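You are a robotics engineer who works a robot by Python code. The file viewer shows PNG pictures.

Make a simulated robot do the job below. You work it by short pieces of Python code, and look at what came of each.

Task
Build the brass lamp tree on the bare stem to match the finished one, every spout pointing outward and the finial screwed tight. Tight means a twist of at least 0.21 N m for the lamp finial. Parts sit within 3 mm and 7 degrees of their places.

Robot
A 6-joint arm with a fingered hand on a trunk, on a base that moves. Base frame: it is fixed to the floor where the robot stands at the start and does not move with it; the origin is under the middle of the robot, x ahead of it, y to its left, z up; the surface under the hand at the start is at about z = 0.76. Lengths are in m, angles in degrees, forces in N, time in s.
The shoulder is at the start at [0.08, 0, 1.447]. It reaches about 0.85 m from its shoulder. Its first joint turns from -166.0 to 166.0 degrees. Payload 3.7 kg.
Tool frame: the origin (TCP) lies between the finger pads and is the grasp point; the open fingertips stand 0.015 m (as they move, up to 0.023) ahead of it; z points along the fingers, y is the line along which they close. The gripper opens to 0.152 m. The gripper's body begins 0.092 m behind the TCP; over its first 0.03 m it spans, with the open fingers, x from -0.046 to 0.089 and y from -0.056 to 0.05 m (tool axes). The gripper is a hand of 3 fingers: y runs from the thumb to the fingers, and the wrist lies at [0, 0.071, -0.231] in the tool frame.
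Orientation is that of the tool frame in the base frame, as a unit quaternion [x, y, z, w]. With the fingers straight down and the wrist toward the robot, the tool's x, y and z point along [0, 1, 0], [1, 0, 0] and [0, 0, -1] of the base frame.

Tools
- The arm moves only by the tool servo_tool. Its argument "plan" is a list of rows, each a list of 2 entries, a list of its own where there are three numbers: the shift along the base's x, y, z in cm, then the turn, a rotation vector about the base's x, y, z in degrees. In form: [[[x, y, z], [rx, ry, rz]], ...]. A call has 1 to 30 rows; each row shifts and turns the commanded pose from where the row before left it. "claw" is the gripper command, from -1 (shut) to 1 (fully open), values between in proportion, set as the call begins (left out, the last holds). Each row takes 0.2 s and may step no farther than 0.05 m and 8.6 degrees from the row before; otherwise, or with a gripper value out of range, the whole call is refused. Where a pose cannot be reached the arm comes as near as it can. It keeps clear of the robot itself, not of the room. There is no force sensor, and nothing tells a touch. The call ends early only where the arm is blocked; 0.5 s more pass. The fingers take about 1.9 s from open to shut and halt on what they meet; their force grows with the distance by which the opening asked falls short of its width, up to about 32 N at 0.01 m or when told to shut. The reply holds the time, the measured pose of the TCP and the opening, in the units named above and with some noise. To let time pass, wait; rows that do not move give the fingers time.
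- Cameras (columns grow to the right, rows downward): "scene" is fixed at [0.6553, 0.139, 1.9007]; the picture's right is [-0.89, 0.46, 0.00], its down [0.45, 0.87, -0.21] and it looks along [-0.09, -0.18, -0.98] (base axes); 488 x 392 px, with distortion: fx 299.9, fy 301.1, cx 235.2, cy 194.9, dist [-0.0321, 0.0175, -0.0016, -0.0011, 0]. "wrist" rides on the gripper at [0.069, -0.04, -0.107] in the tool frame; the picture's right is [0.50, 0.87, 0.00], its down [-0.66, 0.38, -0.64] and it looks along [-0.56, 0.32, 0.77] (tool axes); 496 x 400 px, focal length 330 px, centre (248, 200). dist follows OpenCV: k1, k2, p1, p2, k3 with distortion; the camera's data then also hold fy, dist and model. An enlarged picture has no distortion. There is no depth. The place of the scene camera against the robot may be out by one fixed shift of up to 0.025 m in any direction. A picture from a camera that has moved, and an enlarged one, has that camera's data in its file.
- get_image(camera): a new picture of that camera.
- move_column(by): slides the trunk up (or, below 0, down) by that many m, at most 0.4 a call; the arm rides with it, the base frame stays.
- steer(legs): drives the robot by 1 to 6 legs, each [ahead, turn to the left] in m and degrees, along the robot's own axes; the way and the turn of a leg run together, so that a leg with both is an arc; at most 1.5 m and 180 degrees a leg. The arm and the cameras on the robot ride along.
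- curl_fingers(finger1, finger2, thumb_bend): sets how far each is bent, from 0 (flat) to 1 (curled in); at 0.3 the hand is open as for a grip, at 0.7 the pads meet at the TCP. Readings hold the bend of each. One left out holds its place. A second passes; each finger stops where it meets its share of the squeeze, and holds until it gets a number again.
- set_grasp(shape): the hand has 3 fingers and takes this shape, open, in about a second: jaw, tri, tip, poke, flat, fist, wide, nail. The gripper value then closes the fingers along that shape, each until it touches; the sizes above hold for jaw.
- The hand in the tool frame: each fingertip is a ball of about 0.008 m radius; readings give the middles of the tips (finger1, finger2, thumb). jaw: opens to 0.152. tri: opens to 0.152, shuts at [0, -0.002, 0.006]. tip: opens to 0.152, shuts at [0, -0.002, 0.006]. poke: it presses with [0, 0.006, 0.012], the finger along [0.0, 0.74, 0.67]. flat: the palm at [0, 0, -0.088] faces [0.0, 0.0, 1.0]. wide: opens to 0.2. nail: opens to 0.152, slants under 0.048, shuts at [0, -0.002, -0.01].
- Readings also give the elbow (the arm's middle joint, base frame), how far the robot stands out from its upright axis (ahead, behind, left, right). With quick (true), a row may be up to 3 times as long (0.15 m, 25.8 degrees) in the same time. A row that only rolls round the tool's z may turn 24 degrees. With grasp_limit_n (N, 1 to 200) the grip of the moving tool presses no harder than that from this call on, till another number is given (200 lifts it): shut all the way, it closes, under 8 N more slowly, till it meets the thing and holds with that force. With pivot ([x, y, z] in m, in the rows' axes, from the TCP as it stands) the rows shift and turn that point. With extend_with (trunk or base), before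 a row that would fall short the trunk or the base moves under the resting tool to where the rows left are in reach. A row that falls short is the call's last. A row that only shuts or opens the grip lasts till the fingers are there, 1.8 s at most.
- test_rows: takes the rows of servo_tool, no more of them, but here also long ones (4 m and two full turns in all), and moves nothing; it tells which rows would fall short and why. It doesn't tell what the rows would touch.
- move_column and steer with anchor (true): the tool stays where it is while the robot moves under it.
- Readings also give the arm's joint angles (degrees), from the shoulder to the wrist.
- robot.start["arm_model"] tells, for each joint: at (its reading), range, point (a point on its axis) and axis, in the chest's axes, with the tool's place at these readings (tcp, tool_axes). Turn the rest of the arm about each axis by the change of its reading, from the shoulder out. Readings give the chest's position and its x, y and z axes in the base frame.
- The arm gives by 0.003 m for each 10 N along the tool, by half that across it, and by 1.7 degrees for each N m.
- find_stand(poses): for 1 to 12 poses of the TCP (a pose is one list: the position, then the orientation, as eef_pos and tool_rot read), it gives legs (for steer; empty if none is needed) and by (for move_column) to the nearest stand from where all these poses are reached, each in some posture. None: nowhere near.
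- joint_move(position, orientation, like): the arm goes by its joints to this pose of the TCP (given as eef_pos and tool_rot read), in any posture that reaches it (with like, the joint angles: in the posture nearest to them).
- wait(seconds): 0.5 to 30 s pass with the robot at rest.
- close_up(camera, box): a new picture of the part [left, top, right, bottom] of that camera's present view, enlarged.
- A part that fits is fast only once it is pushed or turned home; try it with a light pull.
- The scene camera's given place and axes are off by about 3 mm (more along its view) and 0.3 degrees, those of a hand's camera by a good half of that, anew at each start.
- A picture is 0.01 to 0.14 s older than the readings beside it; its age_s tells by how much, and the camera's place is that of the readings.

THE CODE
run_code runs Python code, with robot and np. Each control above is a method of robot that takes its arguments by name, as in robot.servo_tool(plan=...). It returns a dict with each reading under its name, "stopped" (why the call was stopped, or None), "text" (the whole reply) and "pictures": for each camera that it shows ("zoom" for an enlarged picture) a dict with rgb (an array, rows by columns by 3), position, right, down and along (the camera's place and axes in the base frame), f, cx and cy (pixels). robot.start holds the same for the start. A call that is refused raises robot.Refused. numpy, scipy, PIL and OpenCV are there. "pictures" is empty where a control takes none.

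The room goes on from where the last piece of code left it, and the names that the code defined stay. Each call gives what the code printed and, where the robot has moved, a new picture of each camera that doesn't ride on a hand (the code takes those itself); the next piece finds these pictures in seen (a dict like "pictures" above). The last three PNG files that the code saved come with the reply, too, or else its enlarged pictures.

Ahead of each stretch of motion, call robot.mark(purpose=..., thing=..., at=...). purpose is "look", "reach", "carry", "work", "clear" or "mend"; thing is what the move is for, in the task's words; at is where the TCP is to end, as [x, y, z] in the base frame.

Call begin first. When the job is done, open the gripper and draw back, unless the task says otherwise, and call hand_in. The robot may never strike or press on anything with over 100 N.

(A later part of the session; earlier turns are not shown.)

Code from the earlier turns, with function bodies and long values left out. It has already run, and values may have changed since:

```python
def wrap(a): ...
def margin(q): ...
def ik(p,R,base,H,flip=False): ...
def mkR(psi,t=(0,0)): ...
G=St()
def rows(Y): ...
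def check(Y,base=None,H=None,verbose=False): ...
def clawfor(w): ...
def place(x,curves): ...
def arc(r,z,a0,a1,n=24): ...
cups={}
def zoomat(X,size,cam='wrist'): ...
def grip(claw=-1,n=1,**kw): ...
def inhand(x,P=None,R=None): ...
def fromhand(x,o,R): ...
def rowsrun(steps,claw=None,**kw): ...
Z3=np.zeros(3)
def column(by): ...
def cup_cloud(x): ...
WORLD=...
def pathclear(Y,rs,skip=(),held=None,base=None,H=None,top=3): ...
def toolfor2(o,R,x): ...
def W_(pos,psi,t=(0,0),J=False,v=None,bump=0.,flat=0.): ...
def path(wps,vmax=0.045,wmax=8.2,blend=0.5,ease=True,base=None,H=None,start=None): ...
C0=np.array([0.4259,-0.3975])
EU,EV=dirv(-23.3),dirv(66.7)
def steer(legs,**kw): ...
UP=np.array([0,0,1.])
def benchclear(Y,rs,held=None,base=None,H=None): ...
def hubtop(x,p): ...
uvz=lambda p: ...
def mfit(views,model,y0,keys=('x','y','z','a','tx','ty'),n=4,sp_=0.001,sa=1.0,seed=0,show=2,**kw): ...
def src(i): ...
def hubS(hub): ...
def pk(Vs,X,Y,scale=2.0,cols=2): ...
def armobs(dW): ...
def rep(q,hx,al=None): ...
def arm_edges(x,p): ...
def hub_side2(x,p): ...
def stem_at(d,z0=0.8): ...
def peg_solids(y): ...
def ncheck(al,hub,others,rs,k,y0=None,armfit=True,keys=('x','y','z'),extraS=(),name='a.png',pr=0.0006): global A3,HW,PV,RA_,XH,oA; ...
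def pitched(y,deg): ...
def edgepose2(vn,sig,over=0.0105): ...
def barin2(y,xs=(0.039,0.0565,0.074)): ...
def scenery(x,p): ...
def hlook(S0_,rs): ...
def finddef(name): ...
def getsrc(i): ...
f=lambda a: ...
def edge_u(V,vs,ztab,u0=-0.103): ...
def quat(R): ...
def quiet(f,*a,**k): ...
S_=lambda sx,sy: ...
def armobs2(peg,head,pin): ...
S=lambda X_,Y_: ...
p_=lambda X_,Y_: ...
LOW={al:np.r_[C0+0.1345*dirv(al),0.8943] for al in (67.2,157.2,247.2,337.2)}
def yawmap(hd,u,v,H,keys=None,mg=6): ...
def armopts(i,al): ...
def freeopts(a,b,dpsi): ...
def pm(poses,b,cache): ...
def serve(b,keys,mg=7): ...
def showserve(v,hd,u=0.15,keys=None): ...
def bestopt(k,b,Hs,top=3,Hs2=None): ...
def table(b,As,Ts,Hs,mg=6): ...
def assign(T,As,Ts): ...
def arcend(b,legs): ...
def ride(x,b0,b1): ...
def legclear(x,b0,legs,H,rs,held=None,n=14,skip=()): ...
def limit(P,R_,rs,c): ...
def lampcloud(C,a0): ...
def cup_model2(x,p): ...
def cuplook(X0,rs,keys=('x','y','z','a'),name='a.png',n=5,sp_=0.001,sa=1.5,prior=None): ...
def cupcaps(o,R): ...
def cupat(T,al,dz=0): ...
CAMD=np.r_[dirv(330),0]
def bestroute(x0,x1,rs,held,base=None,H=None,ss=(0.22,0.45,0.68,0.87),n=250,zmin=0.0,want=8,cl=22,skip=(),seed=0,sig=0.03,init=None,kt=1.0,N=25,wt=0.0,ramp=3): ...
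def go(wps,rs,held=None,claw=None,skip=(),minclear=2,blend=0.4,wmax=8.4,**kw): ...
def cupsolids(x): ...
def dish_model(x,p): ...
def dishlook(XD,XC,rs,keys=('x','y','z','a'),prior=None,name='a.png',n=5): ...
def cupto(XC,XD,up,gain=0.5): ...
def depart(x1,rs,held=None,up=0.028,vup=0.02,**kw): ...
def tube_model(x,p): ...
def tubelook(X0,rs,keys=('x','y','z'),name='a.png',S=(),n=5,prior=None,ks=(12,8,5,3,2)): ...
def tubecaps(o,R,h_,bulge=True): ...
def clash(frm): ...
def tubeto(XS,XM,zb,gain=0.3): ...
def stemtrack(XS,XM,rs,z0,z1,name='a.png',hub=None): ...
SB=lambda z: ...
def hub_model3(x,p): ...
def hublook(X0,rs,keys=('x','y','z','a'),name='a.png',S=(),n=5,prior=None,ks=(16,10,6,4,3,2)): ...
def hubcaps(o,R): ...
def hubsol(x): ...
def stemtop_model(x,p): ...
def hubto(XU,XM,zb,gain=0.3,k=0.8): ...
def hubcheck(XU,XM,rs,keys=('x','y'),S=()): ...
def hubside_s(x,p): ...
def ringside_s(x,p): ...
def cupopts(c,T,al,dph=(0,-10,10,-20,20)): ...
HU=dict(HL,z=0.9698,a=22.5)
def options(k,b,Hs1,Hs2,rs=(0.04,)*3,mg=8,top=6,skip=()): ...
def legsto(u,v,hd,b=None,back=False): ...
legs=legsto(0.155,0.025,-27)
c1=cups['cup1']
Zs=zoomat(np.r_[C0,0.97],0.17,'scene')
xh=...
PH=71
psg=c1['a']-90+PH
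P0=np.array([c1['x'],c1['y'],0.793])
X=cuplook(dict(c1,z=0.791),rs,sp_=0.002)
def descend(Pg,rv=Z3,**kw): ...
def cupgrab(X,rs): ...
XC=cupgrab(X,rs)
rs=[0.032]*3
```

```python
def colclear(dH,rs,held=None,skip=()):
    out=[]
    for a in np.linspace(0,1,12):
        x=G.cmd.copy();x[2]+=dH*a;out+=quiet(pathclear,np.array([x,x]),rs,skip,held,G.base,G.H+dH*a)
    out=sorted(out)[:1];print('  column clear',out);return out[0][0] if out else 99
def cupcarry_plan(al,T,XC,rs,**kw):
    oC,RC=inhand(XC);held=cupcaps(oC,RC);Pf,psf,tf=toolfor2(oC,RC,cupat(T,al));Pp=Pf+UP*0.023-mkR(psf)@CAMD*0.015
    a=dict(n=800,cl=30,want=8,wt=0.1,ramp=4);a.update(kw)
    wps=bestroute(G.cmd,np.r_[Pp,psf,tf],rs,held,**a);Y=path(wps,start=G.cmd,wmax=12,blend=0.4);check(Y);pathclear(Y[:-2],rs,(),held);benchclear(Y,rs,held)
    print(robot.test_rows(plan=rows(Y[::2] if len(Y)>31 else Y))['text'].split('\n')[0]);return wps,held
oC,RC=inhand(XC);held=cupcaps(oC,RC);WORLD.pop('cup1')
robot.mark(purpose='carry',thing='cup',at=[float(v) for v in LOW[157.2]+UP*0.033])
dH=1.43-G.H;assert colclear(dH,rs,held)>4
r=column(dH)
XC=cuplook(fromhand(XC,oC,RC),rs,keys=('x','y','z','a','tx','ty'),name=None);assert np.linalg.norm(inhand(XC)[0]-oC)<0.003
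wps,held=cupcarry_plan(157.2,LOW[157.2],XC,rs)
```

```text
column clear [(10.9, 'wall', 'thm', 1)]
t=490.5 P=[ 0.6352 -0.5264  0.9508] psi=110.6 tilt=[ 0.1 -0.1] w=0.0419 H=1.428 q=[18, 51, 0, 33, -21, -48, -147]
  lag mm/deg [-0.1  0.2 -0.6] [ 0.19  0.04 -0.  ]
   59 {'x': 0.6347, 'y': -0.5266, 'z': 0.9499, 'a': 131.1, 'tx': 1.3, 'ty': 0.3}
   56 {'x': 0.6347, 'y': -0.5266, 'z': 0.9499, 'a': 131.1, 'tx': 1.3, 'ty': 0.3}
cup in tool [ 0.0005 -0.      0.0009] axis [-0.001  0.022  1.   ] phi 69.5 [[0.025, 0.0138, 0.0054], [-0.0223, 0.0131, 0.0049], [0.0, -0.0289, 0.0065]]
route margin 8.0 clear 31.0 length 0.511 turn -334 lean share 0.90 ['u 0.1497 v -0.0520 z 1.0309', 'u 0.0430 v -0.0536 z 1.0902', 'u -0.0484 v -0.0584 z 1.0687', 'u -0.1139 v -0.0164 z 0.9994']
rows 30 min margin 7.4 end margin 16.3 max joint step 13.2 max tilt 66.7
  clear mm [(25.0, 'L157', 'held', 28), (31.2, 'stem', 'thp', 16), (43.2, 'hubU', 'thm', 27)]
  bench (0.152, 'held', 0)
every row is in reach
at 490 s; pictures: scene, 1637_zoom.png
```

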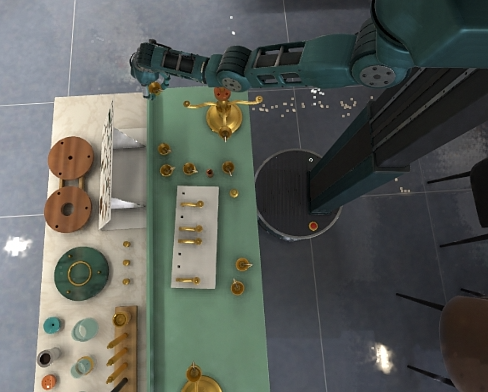

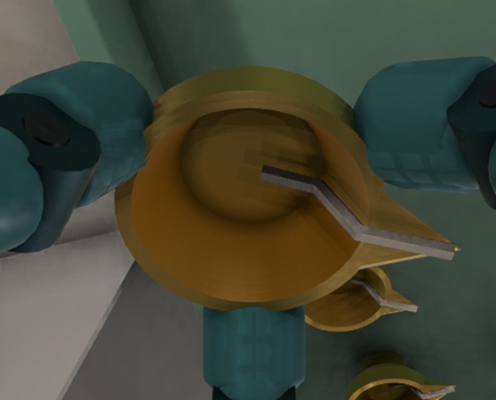

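```python
def cuparrive(wps,held,al,T,XC,rs):
    oC,RC=inhand(XC);go(wps,rs,held)
    XC=cuplook(fromhand(XC,oC,RC),rs,keys=('x','y','z','a','tx','ty'),name=None)
    XD=dict(x=T[0],y=T[1],z=T[2]-0.0005,a=al,tx=0,ty=0)
    X1,e=dishlook(XD,XC,rs,keys=('x','y','a'),name=None,n=8)
    X2,e=dishlook(X1,XC,rs,prior=dict(z=0.002));return XC,X2
XC,XD=cuparrive(wps,held,157.2,LOW[157.2],XC,rs)
```

```text
rows 30 min margin 7.4 end margin 16.3 max joint step 13.2 max tilt 66.7
  clear mm [(8.3, 'L157', 'held', 30), (31.2, 'stem', 'thp', 16), (43.2, 'hubU', 'thm', 27)]
t=496.9 P=[ 0.307  -0.3279  0.9511] psi=-223.6 tilt=[-0.8 -0.7] w=0.0416 H=1.428 q=[55, -13, 0, 131, 25, -84, 146]
  lag mm/deg [0.2 1.7 0.8] [-0.36  0.12  0.18]
   71 {'x': 0.3062, 'y': -0.3283, 'z': 0.9499, 'a': 156.8, 'tx': -0.5, 'ty': -0.9}
   71 {'x': 0.3061, 'y': -0.3283, 'z': 0.95, 'a': 156.8, 'tx': -0.5, 'ty': -0.8}
cup in tool [0.0008 0.0004 0.0012] axis [-0.006  0.001  1.   ] phi 69.6 [[0.0247, 0.0138, 0.0064], [-0.023, 0.0127, 0.0058], [0.0003, -0.0281, 0.0061]]
   50 {'x': 0.2998, 'y': -0.3434, 'a': 157.8}
   47 {'x': 0.2998, 'y': -0.3434, 'a': 157.9}
foot minus dish: out -0.6 left -16.4 up 24.1  yaw -1.0 tilt [-0.5 -0.9]
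   62 {'x': 0.2997, 'y': -0.3437, 'z': 0.8946, 'a': 157.1}
   57 {'x': 0.2997, 'y': -0.3437, 'z': 0.8946, 'a': 157.2}
foot minus dish: out -0.7 left -16.6 up 23.4  yaw -0.4 tilt [-0.5 -0.9]
at 497 s; pictures: scene, a.png
```

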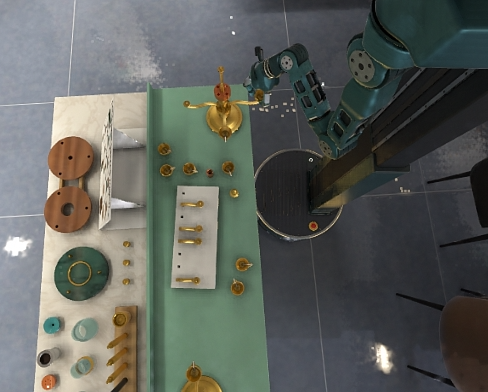

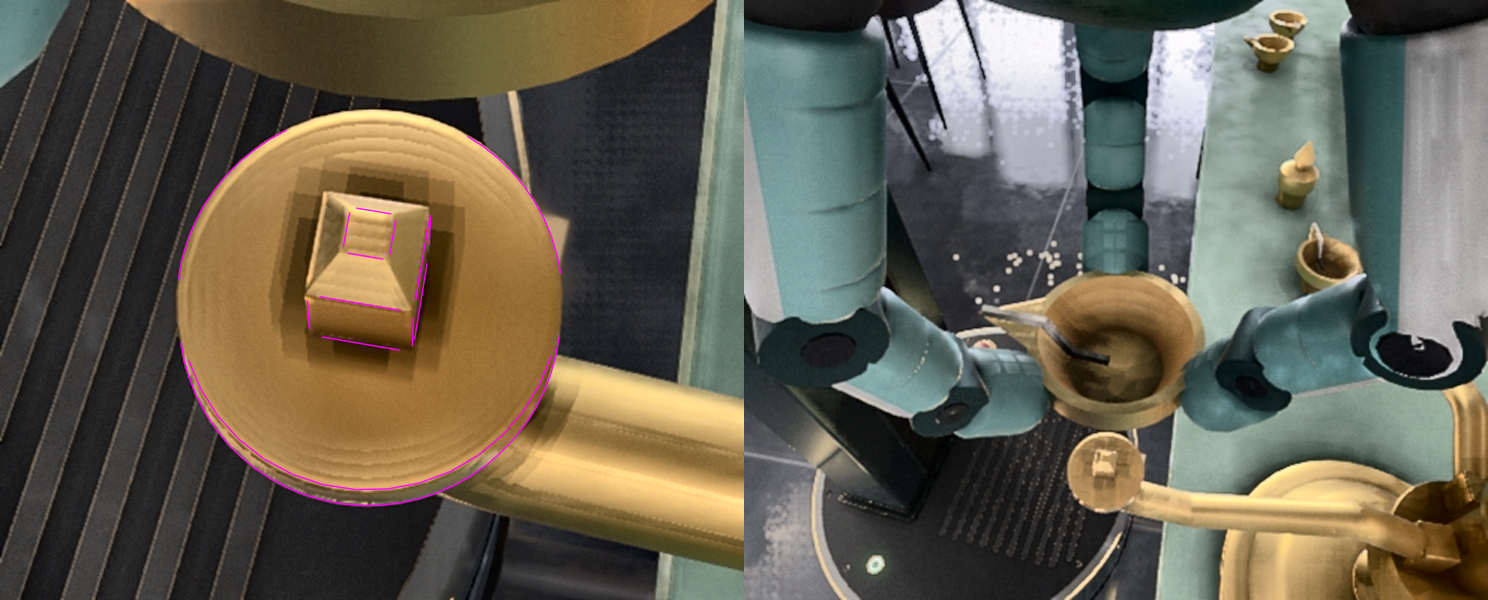

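```python
def cupseat(XC,XD,rs):
    oC,RC=inhand(XC);KK=('x','y','z','a','tx','ty')
    d,rv=cupto(XC,XD,0.0135,0.3);dl=d*[1,1,0]
    rowsrun([(dl*0.35+UP*d[2]*0.1,rv*0.5),(dl*0.4+UP*d[2]*0.3,rv*0.5),(dl*0.2+UP*d[2]*0.35,Z3),(dl*0.05+UP*d[2]*0.25,Z3)])
    XC=cuplook(fromhand(XC,oC,RC),rs,keys=KK,name=None,n=3);oC,RC=inhand(XC)
    X1,e=dishlook(dict(XD,pin=0),XC,rs,keys=('x','y'))
    if np.linalg.norm(e[:2])>0.0028 or X1['sc']<8: print('CHECK');return XC,dict(XD,x=X1['x'],y=X1['y']),False
    XD=dict(XD,x=X1['x'],y=X1['y'])
    robot.mark(purpose='work',thing='cup',at=[float(v) for v in G.cmd[:3]-UP*0.014])
    d,rv=cupto(XC,XD,0.005,0.0);dl=d*[1,1,0]
    rowsrun([(dl+UP*d[2]*0.15,rv),(UP*d[2]*0.35,Z3),(UP*d[2]*0.32,Z3),(UP*d[2]*0.18,Z3)])
    XC=cuplook(fromhand(XC,oC,RC),rs,keys=KK,name=None,n=3);o2,R2_=inhand(XC);h_=XC['z']-0.032-XD['z'];print('foot above dish %.1f'%(h_*1e3),'moved in hand',((o2-oC)*1e3).round(1))
    if h_>0.0082 or abs(o2[2]-oC[2])>0.0012:
        dishlook(dict(XD,pin=0),XC,rs,keys=('x','y'));print('CHECK');return XC,XD,False
    dz=h_+0.0008;rowsrun([(-UP*dz*w,Z3) for w in (0.25,0.37,0.26,0.12)])
    XC=cuplook(fromhand(XC,o2,R2_),rs,keys=KK,n=3);h_=XC['z']-0.032-XD['z'];print('foot above dish %.1f'%(h_*1e3));return XC,XD,h_<0.0015
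XC,XD,okk=cupseat(XC,XD,rs);print(okk)
```

```text
t=498.2 P=[ 0.3003 -0.3448  0.9418] psi=-223.0 tilt=[-0.7 -0.2] w=0.0416 H=1.428 q=[57, -11, 0, 127, 26, -84, 143]
  cmd [   0.2995   -0.3445    0.9408 -223.0304   -0.5773   -0.2974] lag mm [-0.3 -0.2  0.6]
   68 {'x': 0.2995, 'y': -0.3452, 'z': 0.9406, 'a': 157.4, 'tx': -0.4, 'ty': -0.3}
   66 {'x': 0.2995, 'y': -0.3451, 'z': 0.9405, 'a': 157.5, 'tx': -0.4, 'ty': -0.4}
cup in tool [0.0009 0.0004 0.0011] axis [-0.005  0.002  1.   ] phi 69.6 [[0.0247, 0.0138, 0.0064], [-0.023, 0.0127, 0.0058], [0.0003, -0.0281, 0.0061]]
   23 {'x': 0.2997, 'y': -0.345}
   22 {'x': 0.2997, 'y': -0.345}
foot minus dish: out -0.1 left 0.4 up 14.1  yaw 0.3 tilt [-0.4 -0.3]
t=499.5 P=[ 0.2996 -0.3434  0.9327] psi=-223.2 tilt=[-0.3 -0.3] w=0.0416 H=1.428 q=[57, -11, 0, 125, 26, -82, 142]
  cmd [   0.2997   -0.3442    0.9317 -223.2838   -0.3324   -0.128 ] lag mm [-0.2  0.7  1.3]
   68 {'x': 0.2988, 'y': -0.3438, 'z': 0.9317, 'a': 157.2, 'tx': -0.2, 'ty': -0.1}
   68 {'x': 0.2988, 'y': -0.3438, 'z': 0.9317, 'a': 157.2, 'tx': -0.2, 'ty': -0.1}
cup in tool [0.0008 0.0003 0.0011] axis [0.001 0.004 1.   ] phi 69.6 [[0.0252, 0.014, 0.0056], [-0.023, 0.0127, 0.0058], [0.0003, -0.0281, 0.0061]]
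foot above dish 5.1 moved in hand [-0.1 -0.  -0. ]
t=500.8 P=[ 0.2994 -0.3432  0.9267] psi=-223.3 tilt=[-0.2 -0.3] w=0.0414 H=1.428 q=[57, -11, 0, 124, 26, -81, 142]
  cmd [   0.2997   -0.3442    0.9258 -223.2838   -0.3324   -0.128 ] lag mm [-0.7  0.2  0.7]
   69 {'x': 0.2986, 'y': -0.3436, 'z': 0.9255, 'a': 156.9, 'tx': -0.0, 'ty': -0.3}
   68 {'x': 0.2986, 'y': -0.3435, 'z': 0.9255, 'a': 157.1, 'tx': -0.0, 'ty': -0.2}
cup in tool [0.0009 0.0004 0.0011] axis [-0.003  0.002  1.   ] phi 69.7 [[0.0246, 0.0139, 0.0052], [-0.023, 0.0127, 0.0058], [0.0003, -0.0281, 0.0061]]
foot above dish -1.0
True
at 501 s; pictures: scene, a.png
```

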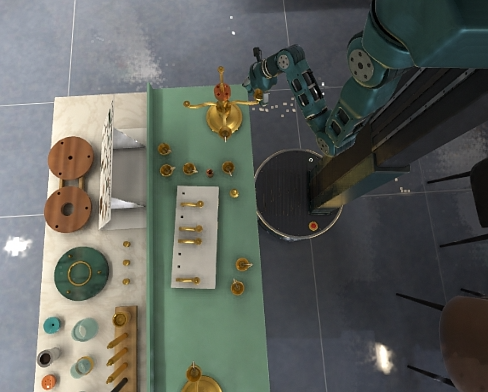

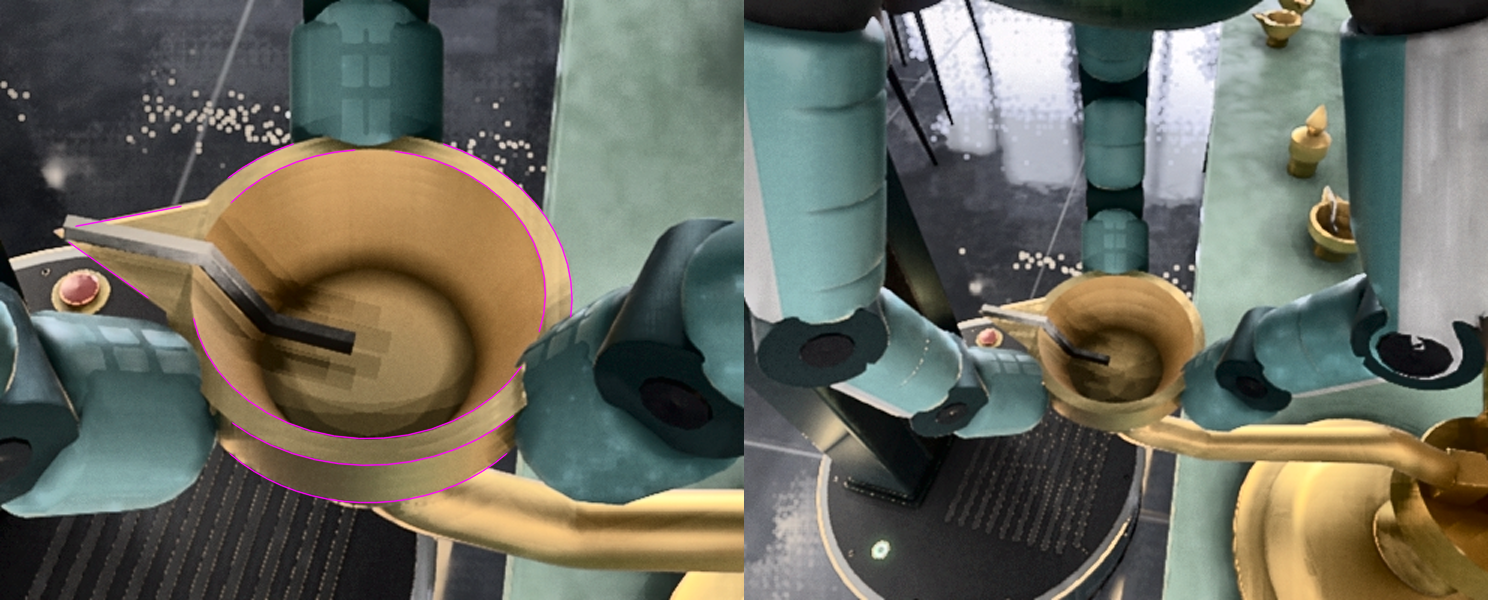

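```python
def cuprelease(XC,XD,key,al,T,w=0.060):
    robot.mark(purpose='clear',thing='cup',at=[float(v) for v in G.cmd[:3]+UP*0.03])
    grip(clawfor(w));X=cuplook(XC,[w/2+0.008]*3,keys=('x','y','z','a','tx','ty'),name='b.png',n=4)
    print('rim above dish %.1f'%((X['z']-XD['z'])*1e3),'tilt',np.round([X['tx'],X['ty']],1),'yaw',round(wrap(X['a']-al),1));WORLD[key]=cup_cloud(cupat(T,al,-0.002))
    assert X['z']-XD['z']<0.0335 and np.hypot(X['tx'],X['ty'])<4.5;return X
def cupreach(c,ph,Hn,rs,up=0.028,**kw):
    psg=c['a']-90+ph;P0=np.array([c['x'],c['y'],0.793]);dH=0 if Hn is None else Hn-G.H
    print('at the cup',[round(margin(ik(P0+UP*d,mkR(psg),G.base,G.H+dH))) for d in (-0.004,0.036)],quiet(pathclear,np.array([np.r_[P0,psg,0,0]]*2),rs,[k for k in cups if cups[k] is c],None,G.base,G.H+dH))
    robot.mark(purpose='reach',thing='cup',at=[float(v) for v in P0])
    a=dict(n=500,cl=30,want=8,kt=0.6,wt=0.1);a.update(kw)
    go(depart(np.r_[P0+UP*(0.036-dH),psg,0,0],rs,up=up,**a),rs,minclear=1)
    if dH:
        assert colclear(dH,rs)>8;column(dH)
    return cuplook(dict(c,z=0.791),rs,sp_=0.002)
cuprelease(XC,XD,'C157',157.2,LOW[157.2],0.058);rs=[0.037]*3
X=cupreach(cups['cup2'],191,1.235,rs)
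```

```text
t=501.9 P=[ 0.3009 -0.344   0.9276] psi=-223.3 tilt=[-0.4 -0.3] w=0.0577 H=1.428 q=[57, -11, 0, 124, 26, -81, 142]
tips [[0.0321, 0.0186, 0.0061], [-0.0314, 0.0177, 0.0062], [0.0, -0.037, 0.0064]] bend [0.55, 0.55, 0.55]
   49 {'x': 0.2991, 'y': -0.3446, 'z': 0.926, 'a': 159.1, 'tx': 1.0, 'ty': 1.2}
   48 {'x': 0.2991, 'y': -0.3447, 'z': 0.926, 'a': 159.4, 'tx': 1.1, 'ty': 1.5}
cup in tool [0.0017 0.0009 0.0017] axis [-0.001  0.036  0.999] phi 67.6 [[0.0321, 0.0186, 0.0061], [-0.0314, 0.0177, 0.0062], [0.0, -0.037, 0.0064]]
rim above dish 31.4 tilt [1.  1.2] yaw 1.9
at the cup [17, 19] [(5.0, 'wall', 'f1m', 1), (17.7, 'cup3', 'thm', 1), (40.3, 'C67', 'elbow', 1)]
route margin 9.9 clear 32.3 length 0.436 turn 95 lean share 0.34 ['u -0.0614 v 0.0596 z 1.0107', 'u 0.0514 v 0.0984 z 1.0367', 'u 0.1576 v 0.1140 z 1.0257', 'u 0.2243 v 0.1248 z 1.0259']
rows 15 min margin 10.0 end margin 19.2 max joint step 12.5 max tilt 1.2
  clear mm [(2.4, 'C157', 'tht', 1), (27.1, 'L157', 'f2t', 1), (30.4, 'stem', 'thp', 4)]
t=505.7 P=[ 0.7068 -0.3716  1.021 ] psi=-128.5 tilt=[0.1 0.1] w=0.0579 H=1.428 q=[12, 55, 0, 41, 40, -95, 93]
  lag mm/deg [ 1.3 -0.4 -1.2] [0.24 0.19 0.12]
  column clear [(19.4, 'wall', 'f1d', 1)]
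t=508.5 P=[ 0.7054 -0.372   0.828 ] psi=-128.4 tilt=[0.1 0.1] w=0.0579 H=1.237 q=[12, 54, 0, 41, 40, -95, 93]
  lag mm/deg [-0.2  0.3 -0.2] [0.17 0.11 0.04]
   93 {'x': 0.7036, 'y': -0.3745, 'z': 0.7903, 'a': 130.3}
   19 {'x': 0.7043, 'y': -0.3715, 'z': 0.7903, 'a': 128.6}
cup in tool [0.0002 0.0031 0.0377] axis [0.003 0.    1.   ] phi 191.3 [[0.0321, 0.0186, 0.0061], [-0.0322, 0.0179, 0.0062], [0.0, -0.037, 0.0064]]
at 508 s; pictures: scene, b.png, a.png
```

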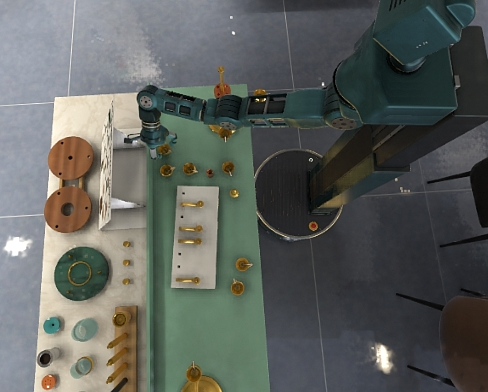

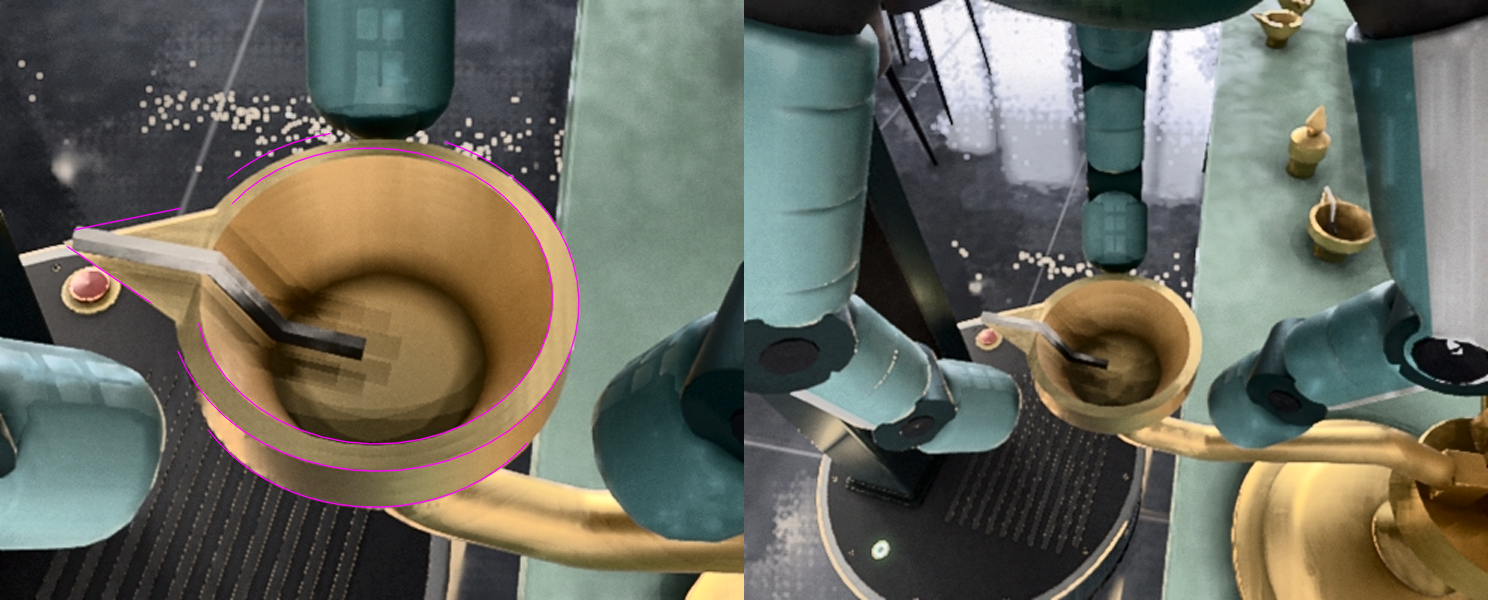

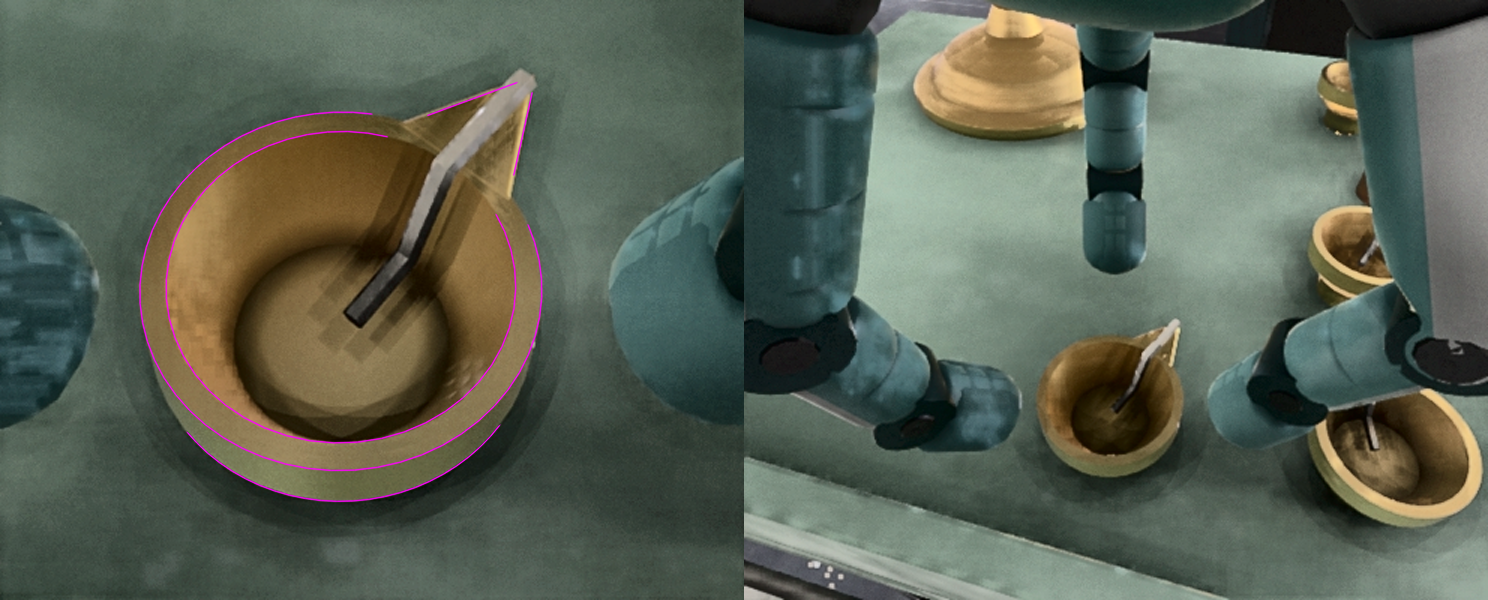

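```python
def cuplift(XC,rs,key,T,Hn=None):
    oC,RC=inhand(XC);held=cupcaps(oC,RC);WORLD.pop(key)
    robot.mark(purpose='carry',thing='cup',at=[float(v) for v in T+UP*0.033])
    if Hn is not None and Hn-G.H>0.02:
        assert colclear(Hn-G.H,rs,held)>3;column(Hn-G.H)
    else: rowsrun([(UP*z,Z3) for z in (0.005,0.012,0.012,0.005)])
    XC=cuplook(fromhand(XC,oC,RC),rs,keys=('x','y','z','a','tx','ty'),name=None);assert np.linalg.norm(inhand(XC)[0]-oC)<0.003;return XC
XC=cupgrab(X,rs);rs=[0.032]*3
XC=cuplift(XC,rs,'cup2',LOW[337.2],1.385)
wps,held=cupcarry_plan(337.2,LOW[337.2],XC,rs)
```

```text
t=509.8 P=[ 0.7021 -0.3736  0.7924] psi=-128.6 tilt=[0.2 0.3] w=0.0579 H=1.237 q=[12, 56, 0, 31, 40, -88, 87]
  cmd [   0.7037   -0.3741    0.7925 -128.5186    0.1224    0.0577] lag mm [-1.3  0.8  0.2]
   91 {'x': 0.7037, 'y': -0.3745, 'z': 0.7904, 'a': 130.2}
   90 {'x': 0.7036, 'y': -0.3745, 'z': 0.7903, 'a': 130.1}
cup in tool [ 0.0018 -0.0002  0.002 ] axis [ 0.005 -0.001  1.   ] phi 191.2 [[0.0321, 0.0186, 0.0061], [-0.0322, 0.0179, 0.0062], [0.0, -0.037, 0.0064]]
t=511.3 P=[ 0.7021 -0.3735  0.7919] psi=-128.6 tilt=[0.2 0.2] w=0.041 H=1.237 q=[12, 55, 0, 31, 40, -88, 87]
tips [[0.0258, 0.015, 0.0062], [-0.0228, 0.0136, 0.0051], [0.0002, -0.0283, 0.0064]] bend [0.59, 0.61, 0.59]
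   75 {'x': 0.7035, 'y': -0.3757, 'z': 0.7904, 'a': 131.0, 'tx': 0.3, 'ty': 0.6}
   74 {'x': 0.7035, 'y': -0.3757, 'z': 0.7904, 'a': 130.8, 'tx': 0.4, 'ty': 0.6}
cup in tool [0.0025 0.0009 0.0015] axis [-0.006  0.002  1.   ] phi 190.5 [[0.0258, 0.015, 0.0062], [-0.0228, 0.0136, 0.0051], [0.0002, -0.0283, 0.0064]]
  column clear [(7.7, 'wall', 'f1m', 1)]
t=513.9 P=[ 0.7023 -0.3735  0.9408] psi=-128.5 tilt=[0.1 0.1] w=0.0411 H=1.383 q=[12, 55, 0, 32, 40, -88, 87]
  lag mm/deg [-1.9  0.6 -0.3] [0.07 0.08 0.01]
   68 {'x': 0.7036, 'y': -0.3758, 'z': 0.9393, 'a': 131.1, 'tx': 0.4, 'ty': 0.5}
   67 {'x': 0.7036, 'y': -0.3758, 'z': 0.9393, 'a': 131.1, 'tx': 0.3, 'ty': 0.6}
cup in tool [0.0025 0.001  0.0015] axis [-0.009  0.002  1.   ] phi 190.5 [[0.0258, 0.015, 0.0062], [-0.0228, 0.0136, 0.0051], [0.0002, -0.0283, 0.0064]]
route margin 8.2 clear 26.3 length 0.186 turn 206 lean share 0.91 ['u 0.2483 v 0.0903 z 0.9478', 'u 0.2400 v 0.0510 z 0.9582', 'u 0.2073 v 0.0324 z 0.9594', 'u 0.1720 v 0.0178 z 0.9541']
rows 20 min margin 8.1 end margin 24.2 max joint step 13.4 max tilt 45.3
  clear mm [(22.3, 'L337', 'held', 18), (32.1, 'stem', 'cam', 15), (36.3, 'hubU', 'cam', 15)]
  bench (0.141, 'held', 0)
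every row is in reach
at 514 s; pictures: scene, a.png
```

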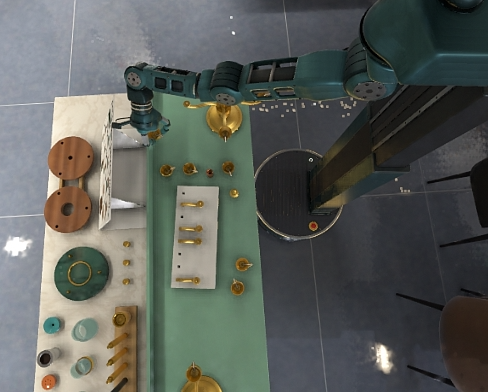

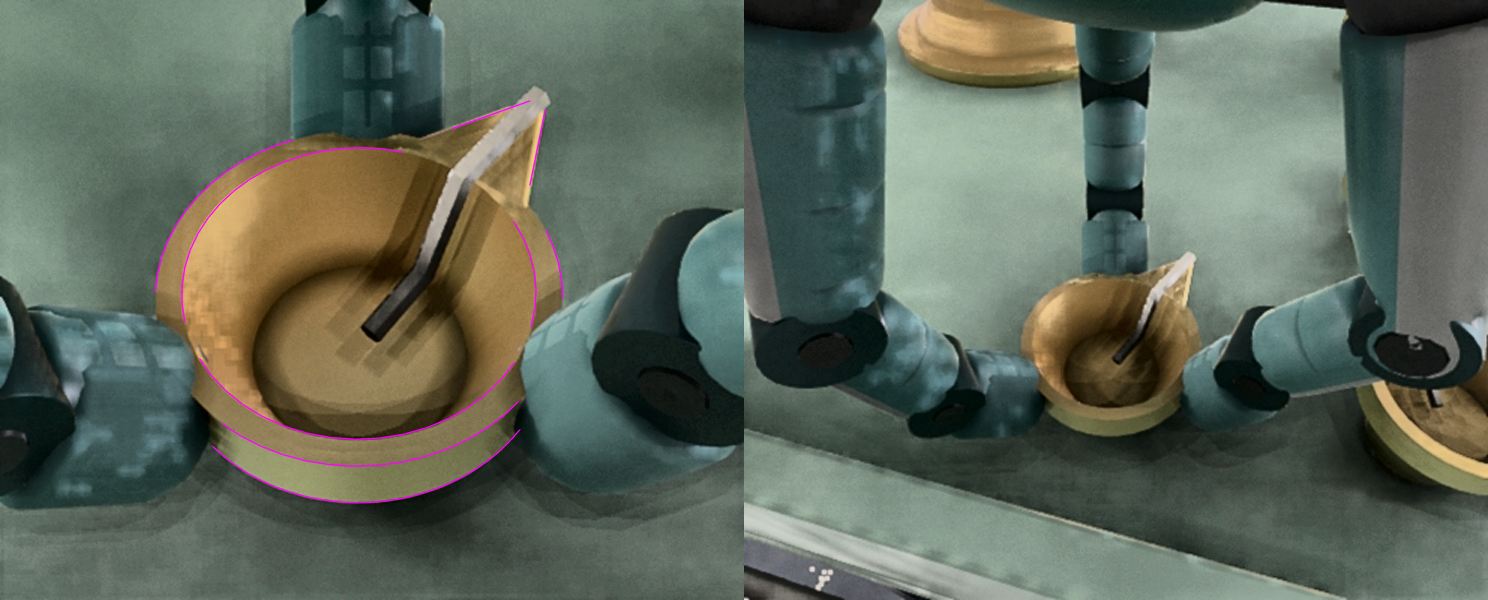

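```python
import time
print(G.P,G.H,G.base,G.t)
for n in ['cuparrive','cupseat','cuprelease','cupreach','cupgrab','cuplift','cupcarry_plan']:
    print(finddef(n))
```

```text
[ 0.7023 -0.3735  0.9408] 1.3835 (0.1549, -0.0369, np.float64(-27.659268543144126)) [0.1412 0.0993]
None
None
None
None
None
None
None
at 514 s; pictures: none, as the robot has not moved
```

```python
import inspect
XC,XD=cuparrive(wps,held,337.2,LOW[337.2],XC,rs)
print(XC,XD)
```

```text
rows 28 min margin 8.1 end margin 24.2 max joint step 9.4 max tilt 45.4
  clear mm [(10.5, 'L337', 'held', 28), (32.0, 'stem', 'cam', 22), (36.1, 'hubU', 'cam', 21)]
t=520.0 P=[ 0.5659 -0.4454  0.9482] psi=77.4 tilt=[0.  0.9] w=0.0411 H=1.383 q=[13, 33, 0, 79, -35, -91, -125]
  lag mm/deg [-0.7  0.  -1.5] [-0.27  0.    0.4 ]
   74 {'x': 0.5638, 'y': -0.4438, 'z': 0.9467, 'a': -22.7, 'tx': 0.2, 'ty': 0.9}
   73 {'x': 0.5638, 'y': -0.4438, 'z': 0.9467, 'a': -22.8, 'tx': 0.2, 'ty': 0.9}
cup in tool [0.0024 0.0011 0.0016] axis [0.001 0.003 1.   ] phi 190.2 [[0.0245, 0.015, 0.006], [-0.0228, 0.0136, 0.0051], [0.0002, -0.0283, 0.0064]]
   52 {'x': 0.5504, 'y': -0.4484, 'a': 337.1}
   52 {'x': 0.5504, 'y': -0.4484, 'a': 337.4}
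foot minus dish: out 10.1 left 9.3 up 20.9  yaw 0.2 tilt [0.2 0.9]
   50 {'x': 0.5503, 'y': -0.4484, 'z': 0.894, 'a': 336.4}
   44 {'x': 0.5507, 'y': -0.4481, 'z': 0.8925, 'a': 334.7}
foot minus dish: out 10.1 left 9.3 up 20.8  yaw 0.8 tilt [0.2 0.9]
{'R': 0.024, 'Ri': 0.0209, 'tip': 0.039, 'tz': 0.001, 'bx': 0.0224, 'by': 0.0083, 'x': np.float64(0.5637815712073724), 'y': np.float64(-0.44381940765343963), 'z': np.float64(0.9467147975850784), 'a': np.float64(-22.748270450196134), 'tx': np.float64(0.22123442216235017), 'ty': np.float64(0.8946529946236897), 'band': 0.009, 'sc': 74.02695969294973} {'x': np.float64(0.5503278495124261), 'y': np.float64(-0.4483662775385476), 'z': np.float64(0.893966998459751), 'a': np.float64(336.44536905105593), 'tx': 0, 'ty': 0, 'sc': 49.91569994105738}
at 520 s; pictures: scene, a.png
```

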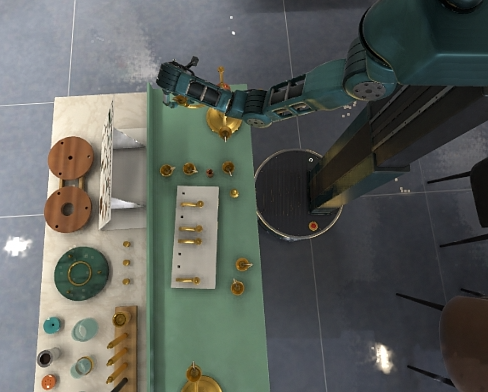

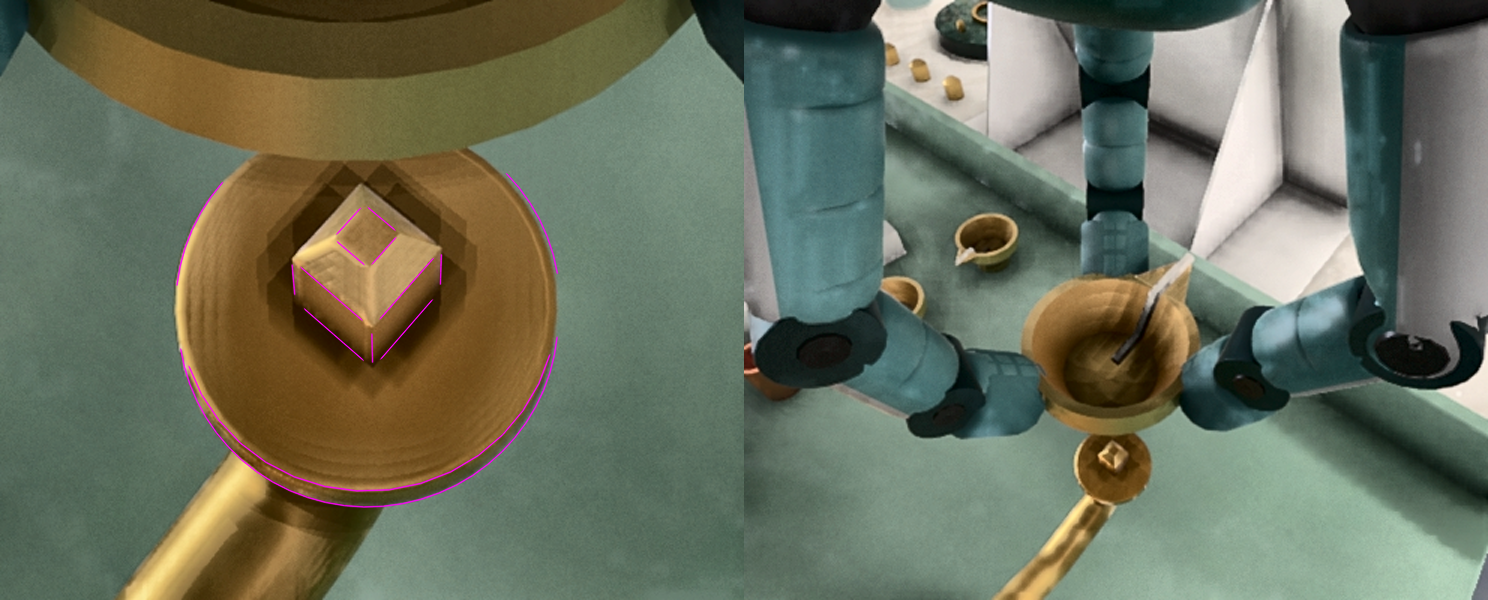

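```python
XC,XD,okk=cupseat(XC,XD,rs);print(okk)
```

```text
t=521.3 P=[ 0.5536 -0.4501  0.9427] psi=76.9 tilt=[-0.2  0.4] w=0.0411 H=1.383 q=[14, 31, 0, 81, -35, -90, -126]
  cmd [ 0.5528 -0.4508  0.9424 76.7631 -0.1276  0.1082] lag mm [-0.   0.9  0.1]
   70 {'x': 0.5515, 'y': -0.4486, 'z': 0.9411, 'a': -23.3, 'tx': 0.0, 'ty': 0.3}
   68 {'x': 0.5515, 'y': -0.4486, 'z': 0.9411, 'a': -23.3, 'tx': 0.0, 'ty': 0.3}
cup in tool [0.0024 0.0011 0.0016] axis [0.    0.004 1.   ] phi 190.1 [[0.0245, 0.015, 0.006], [-0.0228, 0.0136, 0.0051], [0.0002, -0.0283, 0.0064]]
   17 {'x': 0.5517, 'y': -0.449}
   16 {'x': 0.5517, 'y': -0.4491}
foot minus dish: out -0.6 left 0.3 up 15.2  yaw 0.3 tilt [0.  0.3]
t=522.6 P=[ 0.5545 -0.4513  0.9332] psi=76.4 tilt=[-0.4 -0.2] w=0.0411 H=1.383 q=[14, 30, 0, 79, -35, -88, -124]
  cmd [ 0.5531 -0.4513  0.9322 76.4898 -0.137  -0.0888] lag mm [ 1.1 -0.2  1. ]
   74 {'x': 0.5524, 'y': -0.4496, 'z': 0.9316, 'a': -23.8, 'tx': -0.3, 'ty': -0.3}
   66 {'x': 0.5524, 'y': -0.4496, 'z': 0.9315, 'a': -23.9, 'tx': -0.4, 'ty': -0.3}
cup in tool [0.0024 0.0011 0.0016] axis [-0.002  0.001  1.   ] phi 190.3 [[0.0245, 0.015, 0.006], [-0.0228, 0.0119, 0.0057], [0.0002, -0.0283, 0.0064]]
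foot above dish 5.6 moved in hand [0. 0. 0.]
t=523.9 P=[ 0.554  -0.452   0.9253] psi=76.5 tilt=[-0.4 -0.1] w=0.0412 H=1.383 q=[14, 30, 0, 78, -35, -87, -123]
  cmd [ 0.5531 -0.4513  0.9258 76.4898 -0.137  -0.0888] lag mm [ 0.7 -1.  -0.1]
   68 {'x': 0.552, 'y': -0.4504, 'z': 0.9236, 'a': -23.8, 'tx': -0.4, 'ty': -0.4}
   66 {'x': 0.552, 'y': -0.4504, 'z': 0.9236, 'a': -23.8, 'tx': -0.4, 'ty': -0.4}
cup in tool [0.0024 0.0012 0.0017] axis [-0.004  0.002  1.   ] phi 190.3 [[0.0245, 0.015, 0.006], [-0.023, 0.0129, 0.0047], [0.0002, -0.0283, 0.0064]]
foot above dish -2.4
True
at 524 s; pictures: scene, a.png
```

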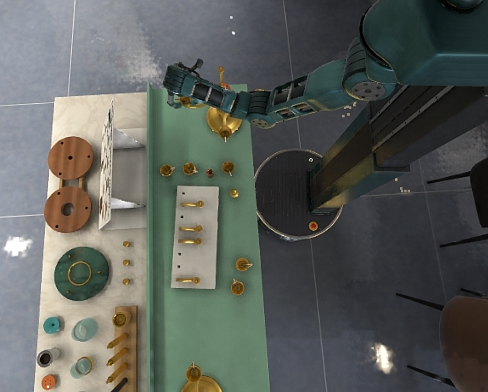

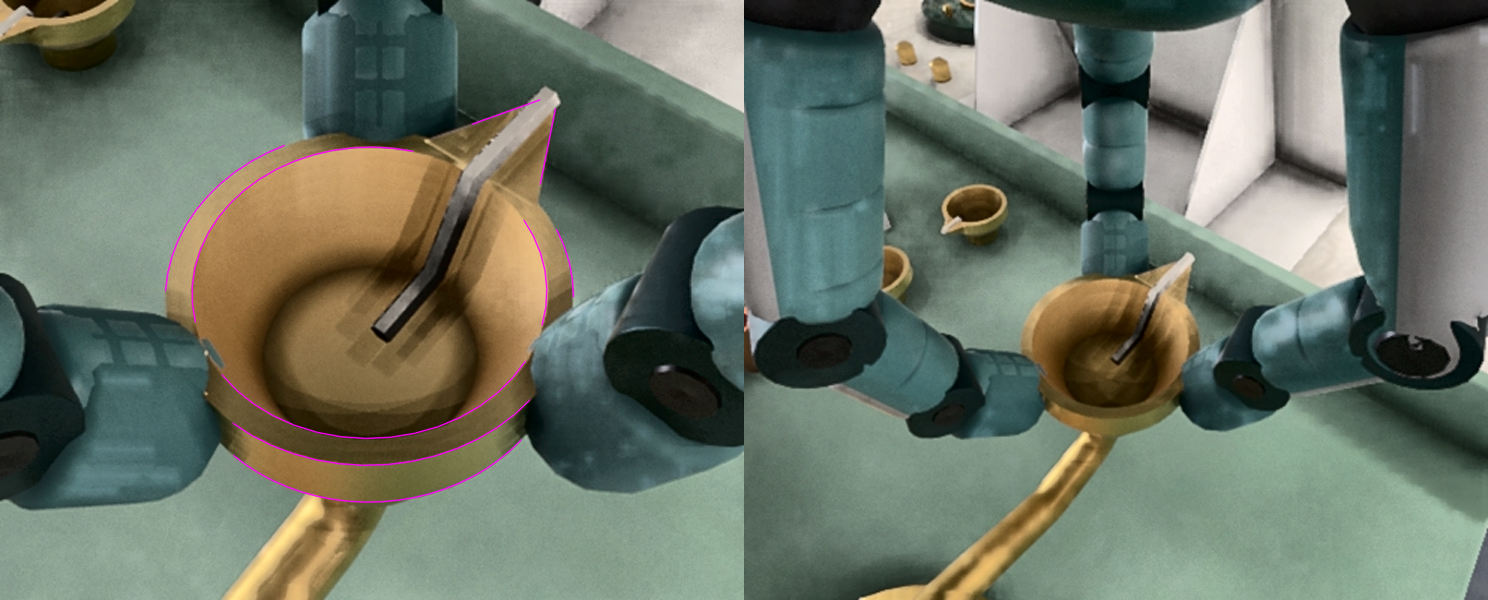

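```python
Xr=cuprelease(XC,XD,'C337',337.2,LOW[337.2],0.058)
```

```text
t=525.0 P=[ 0.554  -0.4521  0.9253] psi=76.5 tilt=[-0.5 -0.1] w=0.0588 H=1.383 q=[14, 30, 0, 78, -35, -87, -123]
tips [[0.0317, 0.0191, 0.007], [-0.0317, 0.0194, 0.0066], [0.0007, -0.0374, 0.0064]] bend [0.55, 0.55, 0.54]
   82 {'x': 0.5527, 'y': -0.4506, 'z': 0.9221, 'a': -23.2, 'tx': 0.3, 'ty': 1.0}
   81 {'x': 0.5527, 'y': -0.4506, 'z': 0.9221, 'a': -23.3, 'tx': 0.4, 'ty': 1.0}
cup in tool [0.0016 0.0012 0.0032] axis [0.022 0.009 1.   ] phi 189.7 [[0.0317, 0.0191, 0.007], [-0.0317, 0.0194, 0.0066], [0.0007, -0.0374, 0.0064]]
rim above dish 28.1 tilt [0.3 1. ] yaw -0.4
at 525 s; pictures: scene, b.png
```

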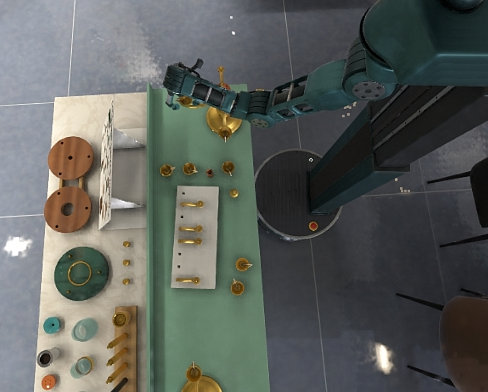

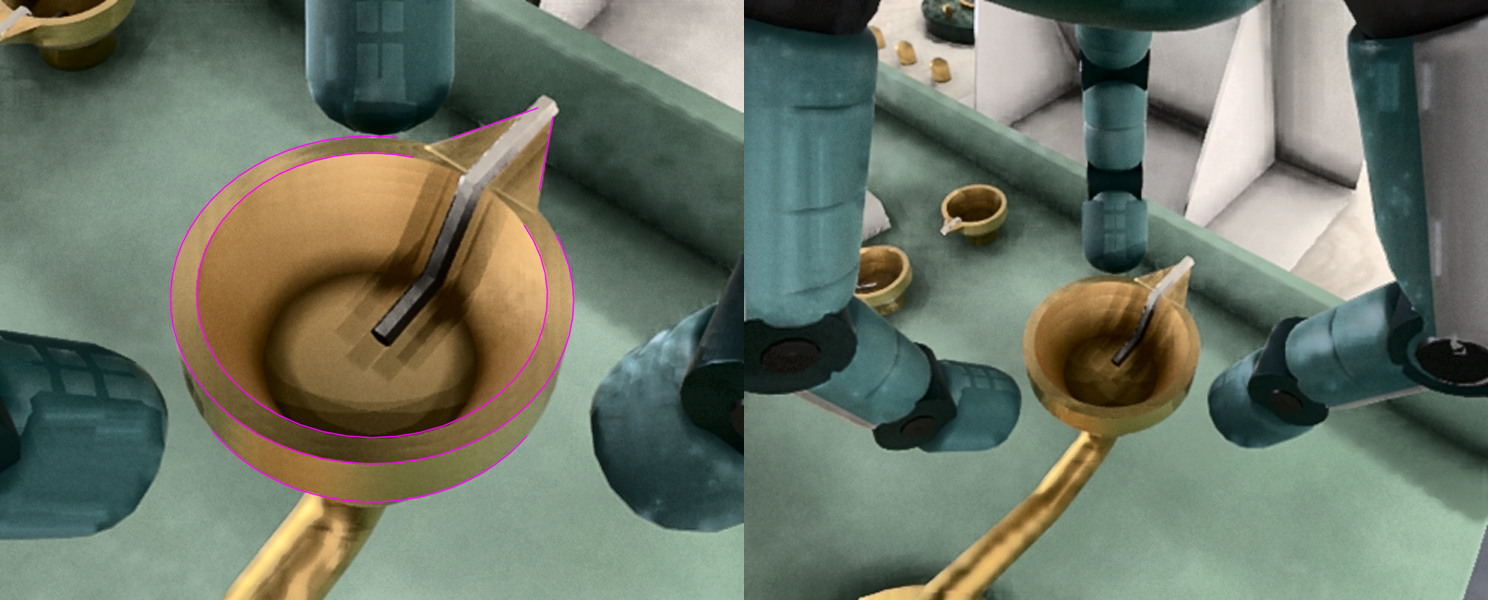

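```python
rs=[0.037]*3
X=cupreach(cups['cup3'],350,1.245,rs)
```

```text
at the cup [22, 16] [(6.8, 'wall', 'f2m', 1), (21.0, 'cup4', 'f1m', 1)]
route margin 11.4 clear 24.3 length 0.253 turn -6 lean share 0.60 ['u 0.1591 v 0.0508 z 0.9750', 'u 0.1816 v 0.1026 z 0.9882', 'u 0.2067 v 0.1526 z 0.9890', 'u 0.2244 v 0.1951 z 0.9770']
rows 9 min margin 11.5 end margin 15.9 max joint step 9.3 max tilt 1.0
  clear mm [(1.3, 'C337', 'f1t', 1), (28.6, 'L337', 'f1t', 1), (40.3, 'hubU', 'f1p', 1)]
t=527.3 P=[ 0.7342 -0.2872  0.9699] psi=70.0 tilt=[-0.1 -0.2] w=0.0588 H=1.383 q=[-12, 51, 0, 48, -40, -99, -92]
  lag mm/deg [ 1.7 -1.1  1.6] [-0.2  -0.04 -0.15]
  column clear [(22.4, 'wall', 'f2d', 1)]
t=529.6 P=[ 0.7337 -0.2873  0.832 ] psi=70.0 tilt=[ 0.  -0.3] w=0.0588 H=1.245 q=[-12, 51, 0, 48, -40, -99, -92]
  lag mm/deg [-0.3 -0.8  1.5] [-0.08  0.   -0.17]
   90 {'x': 0.7339, 'y': -0.2862, 'z': 0.7915, 'a': 170.8}
   89 {'x': 0.7339, 'y': -0.2862, 'z': 0.7915, 'a': 170.8}
cup in tool [0.0004 0.001  0.0406] axis [ 0.005 -0.002  1.   ] phi 349.1 [[0.033, 0.0172, 0.006], [-0.0327, 0.0185, 0.0061], [0.0007, -0.0374, 0.0064]]
at 530 s; pictures: scene, a.png
```

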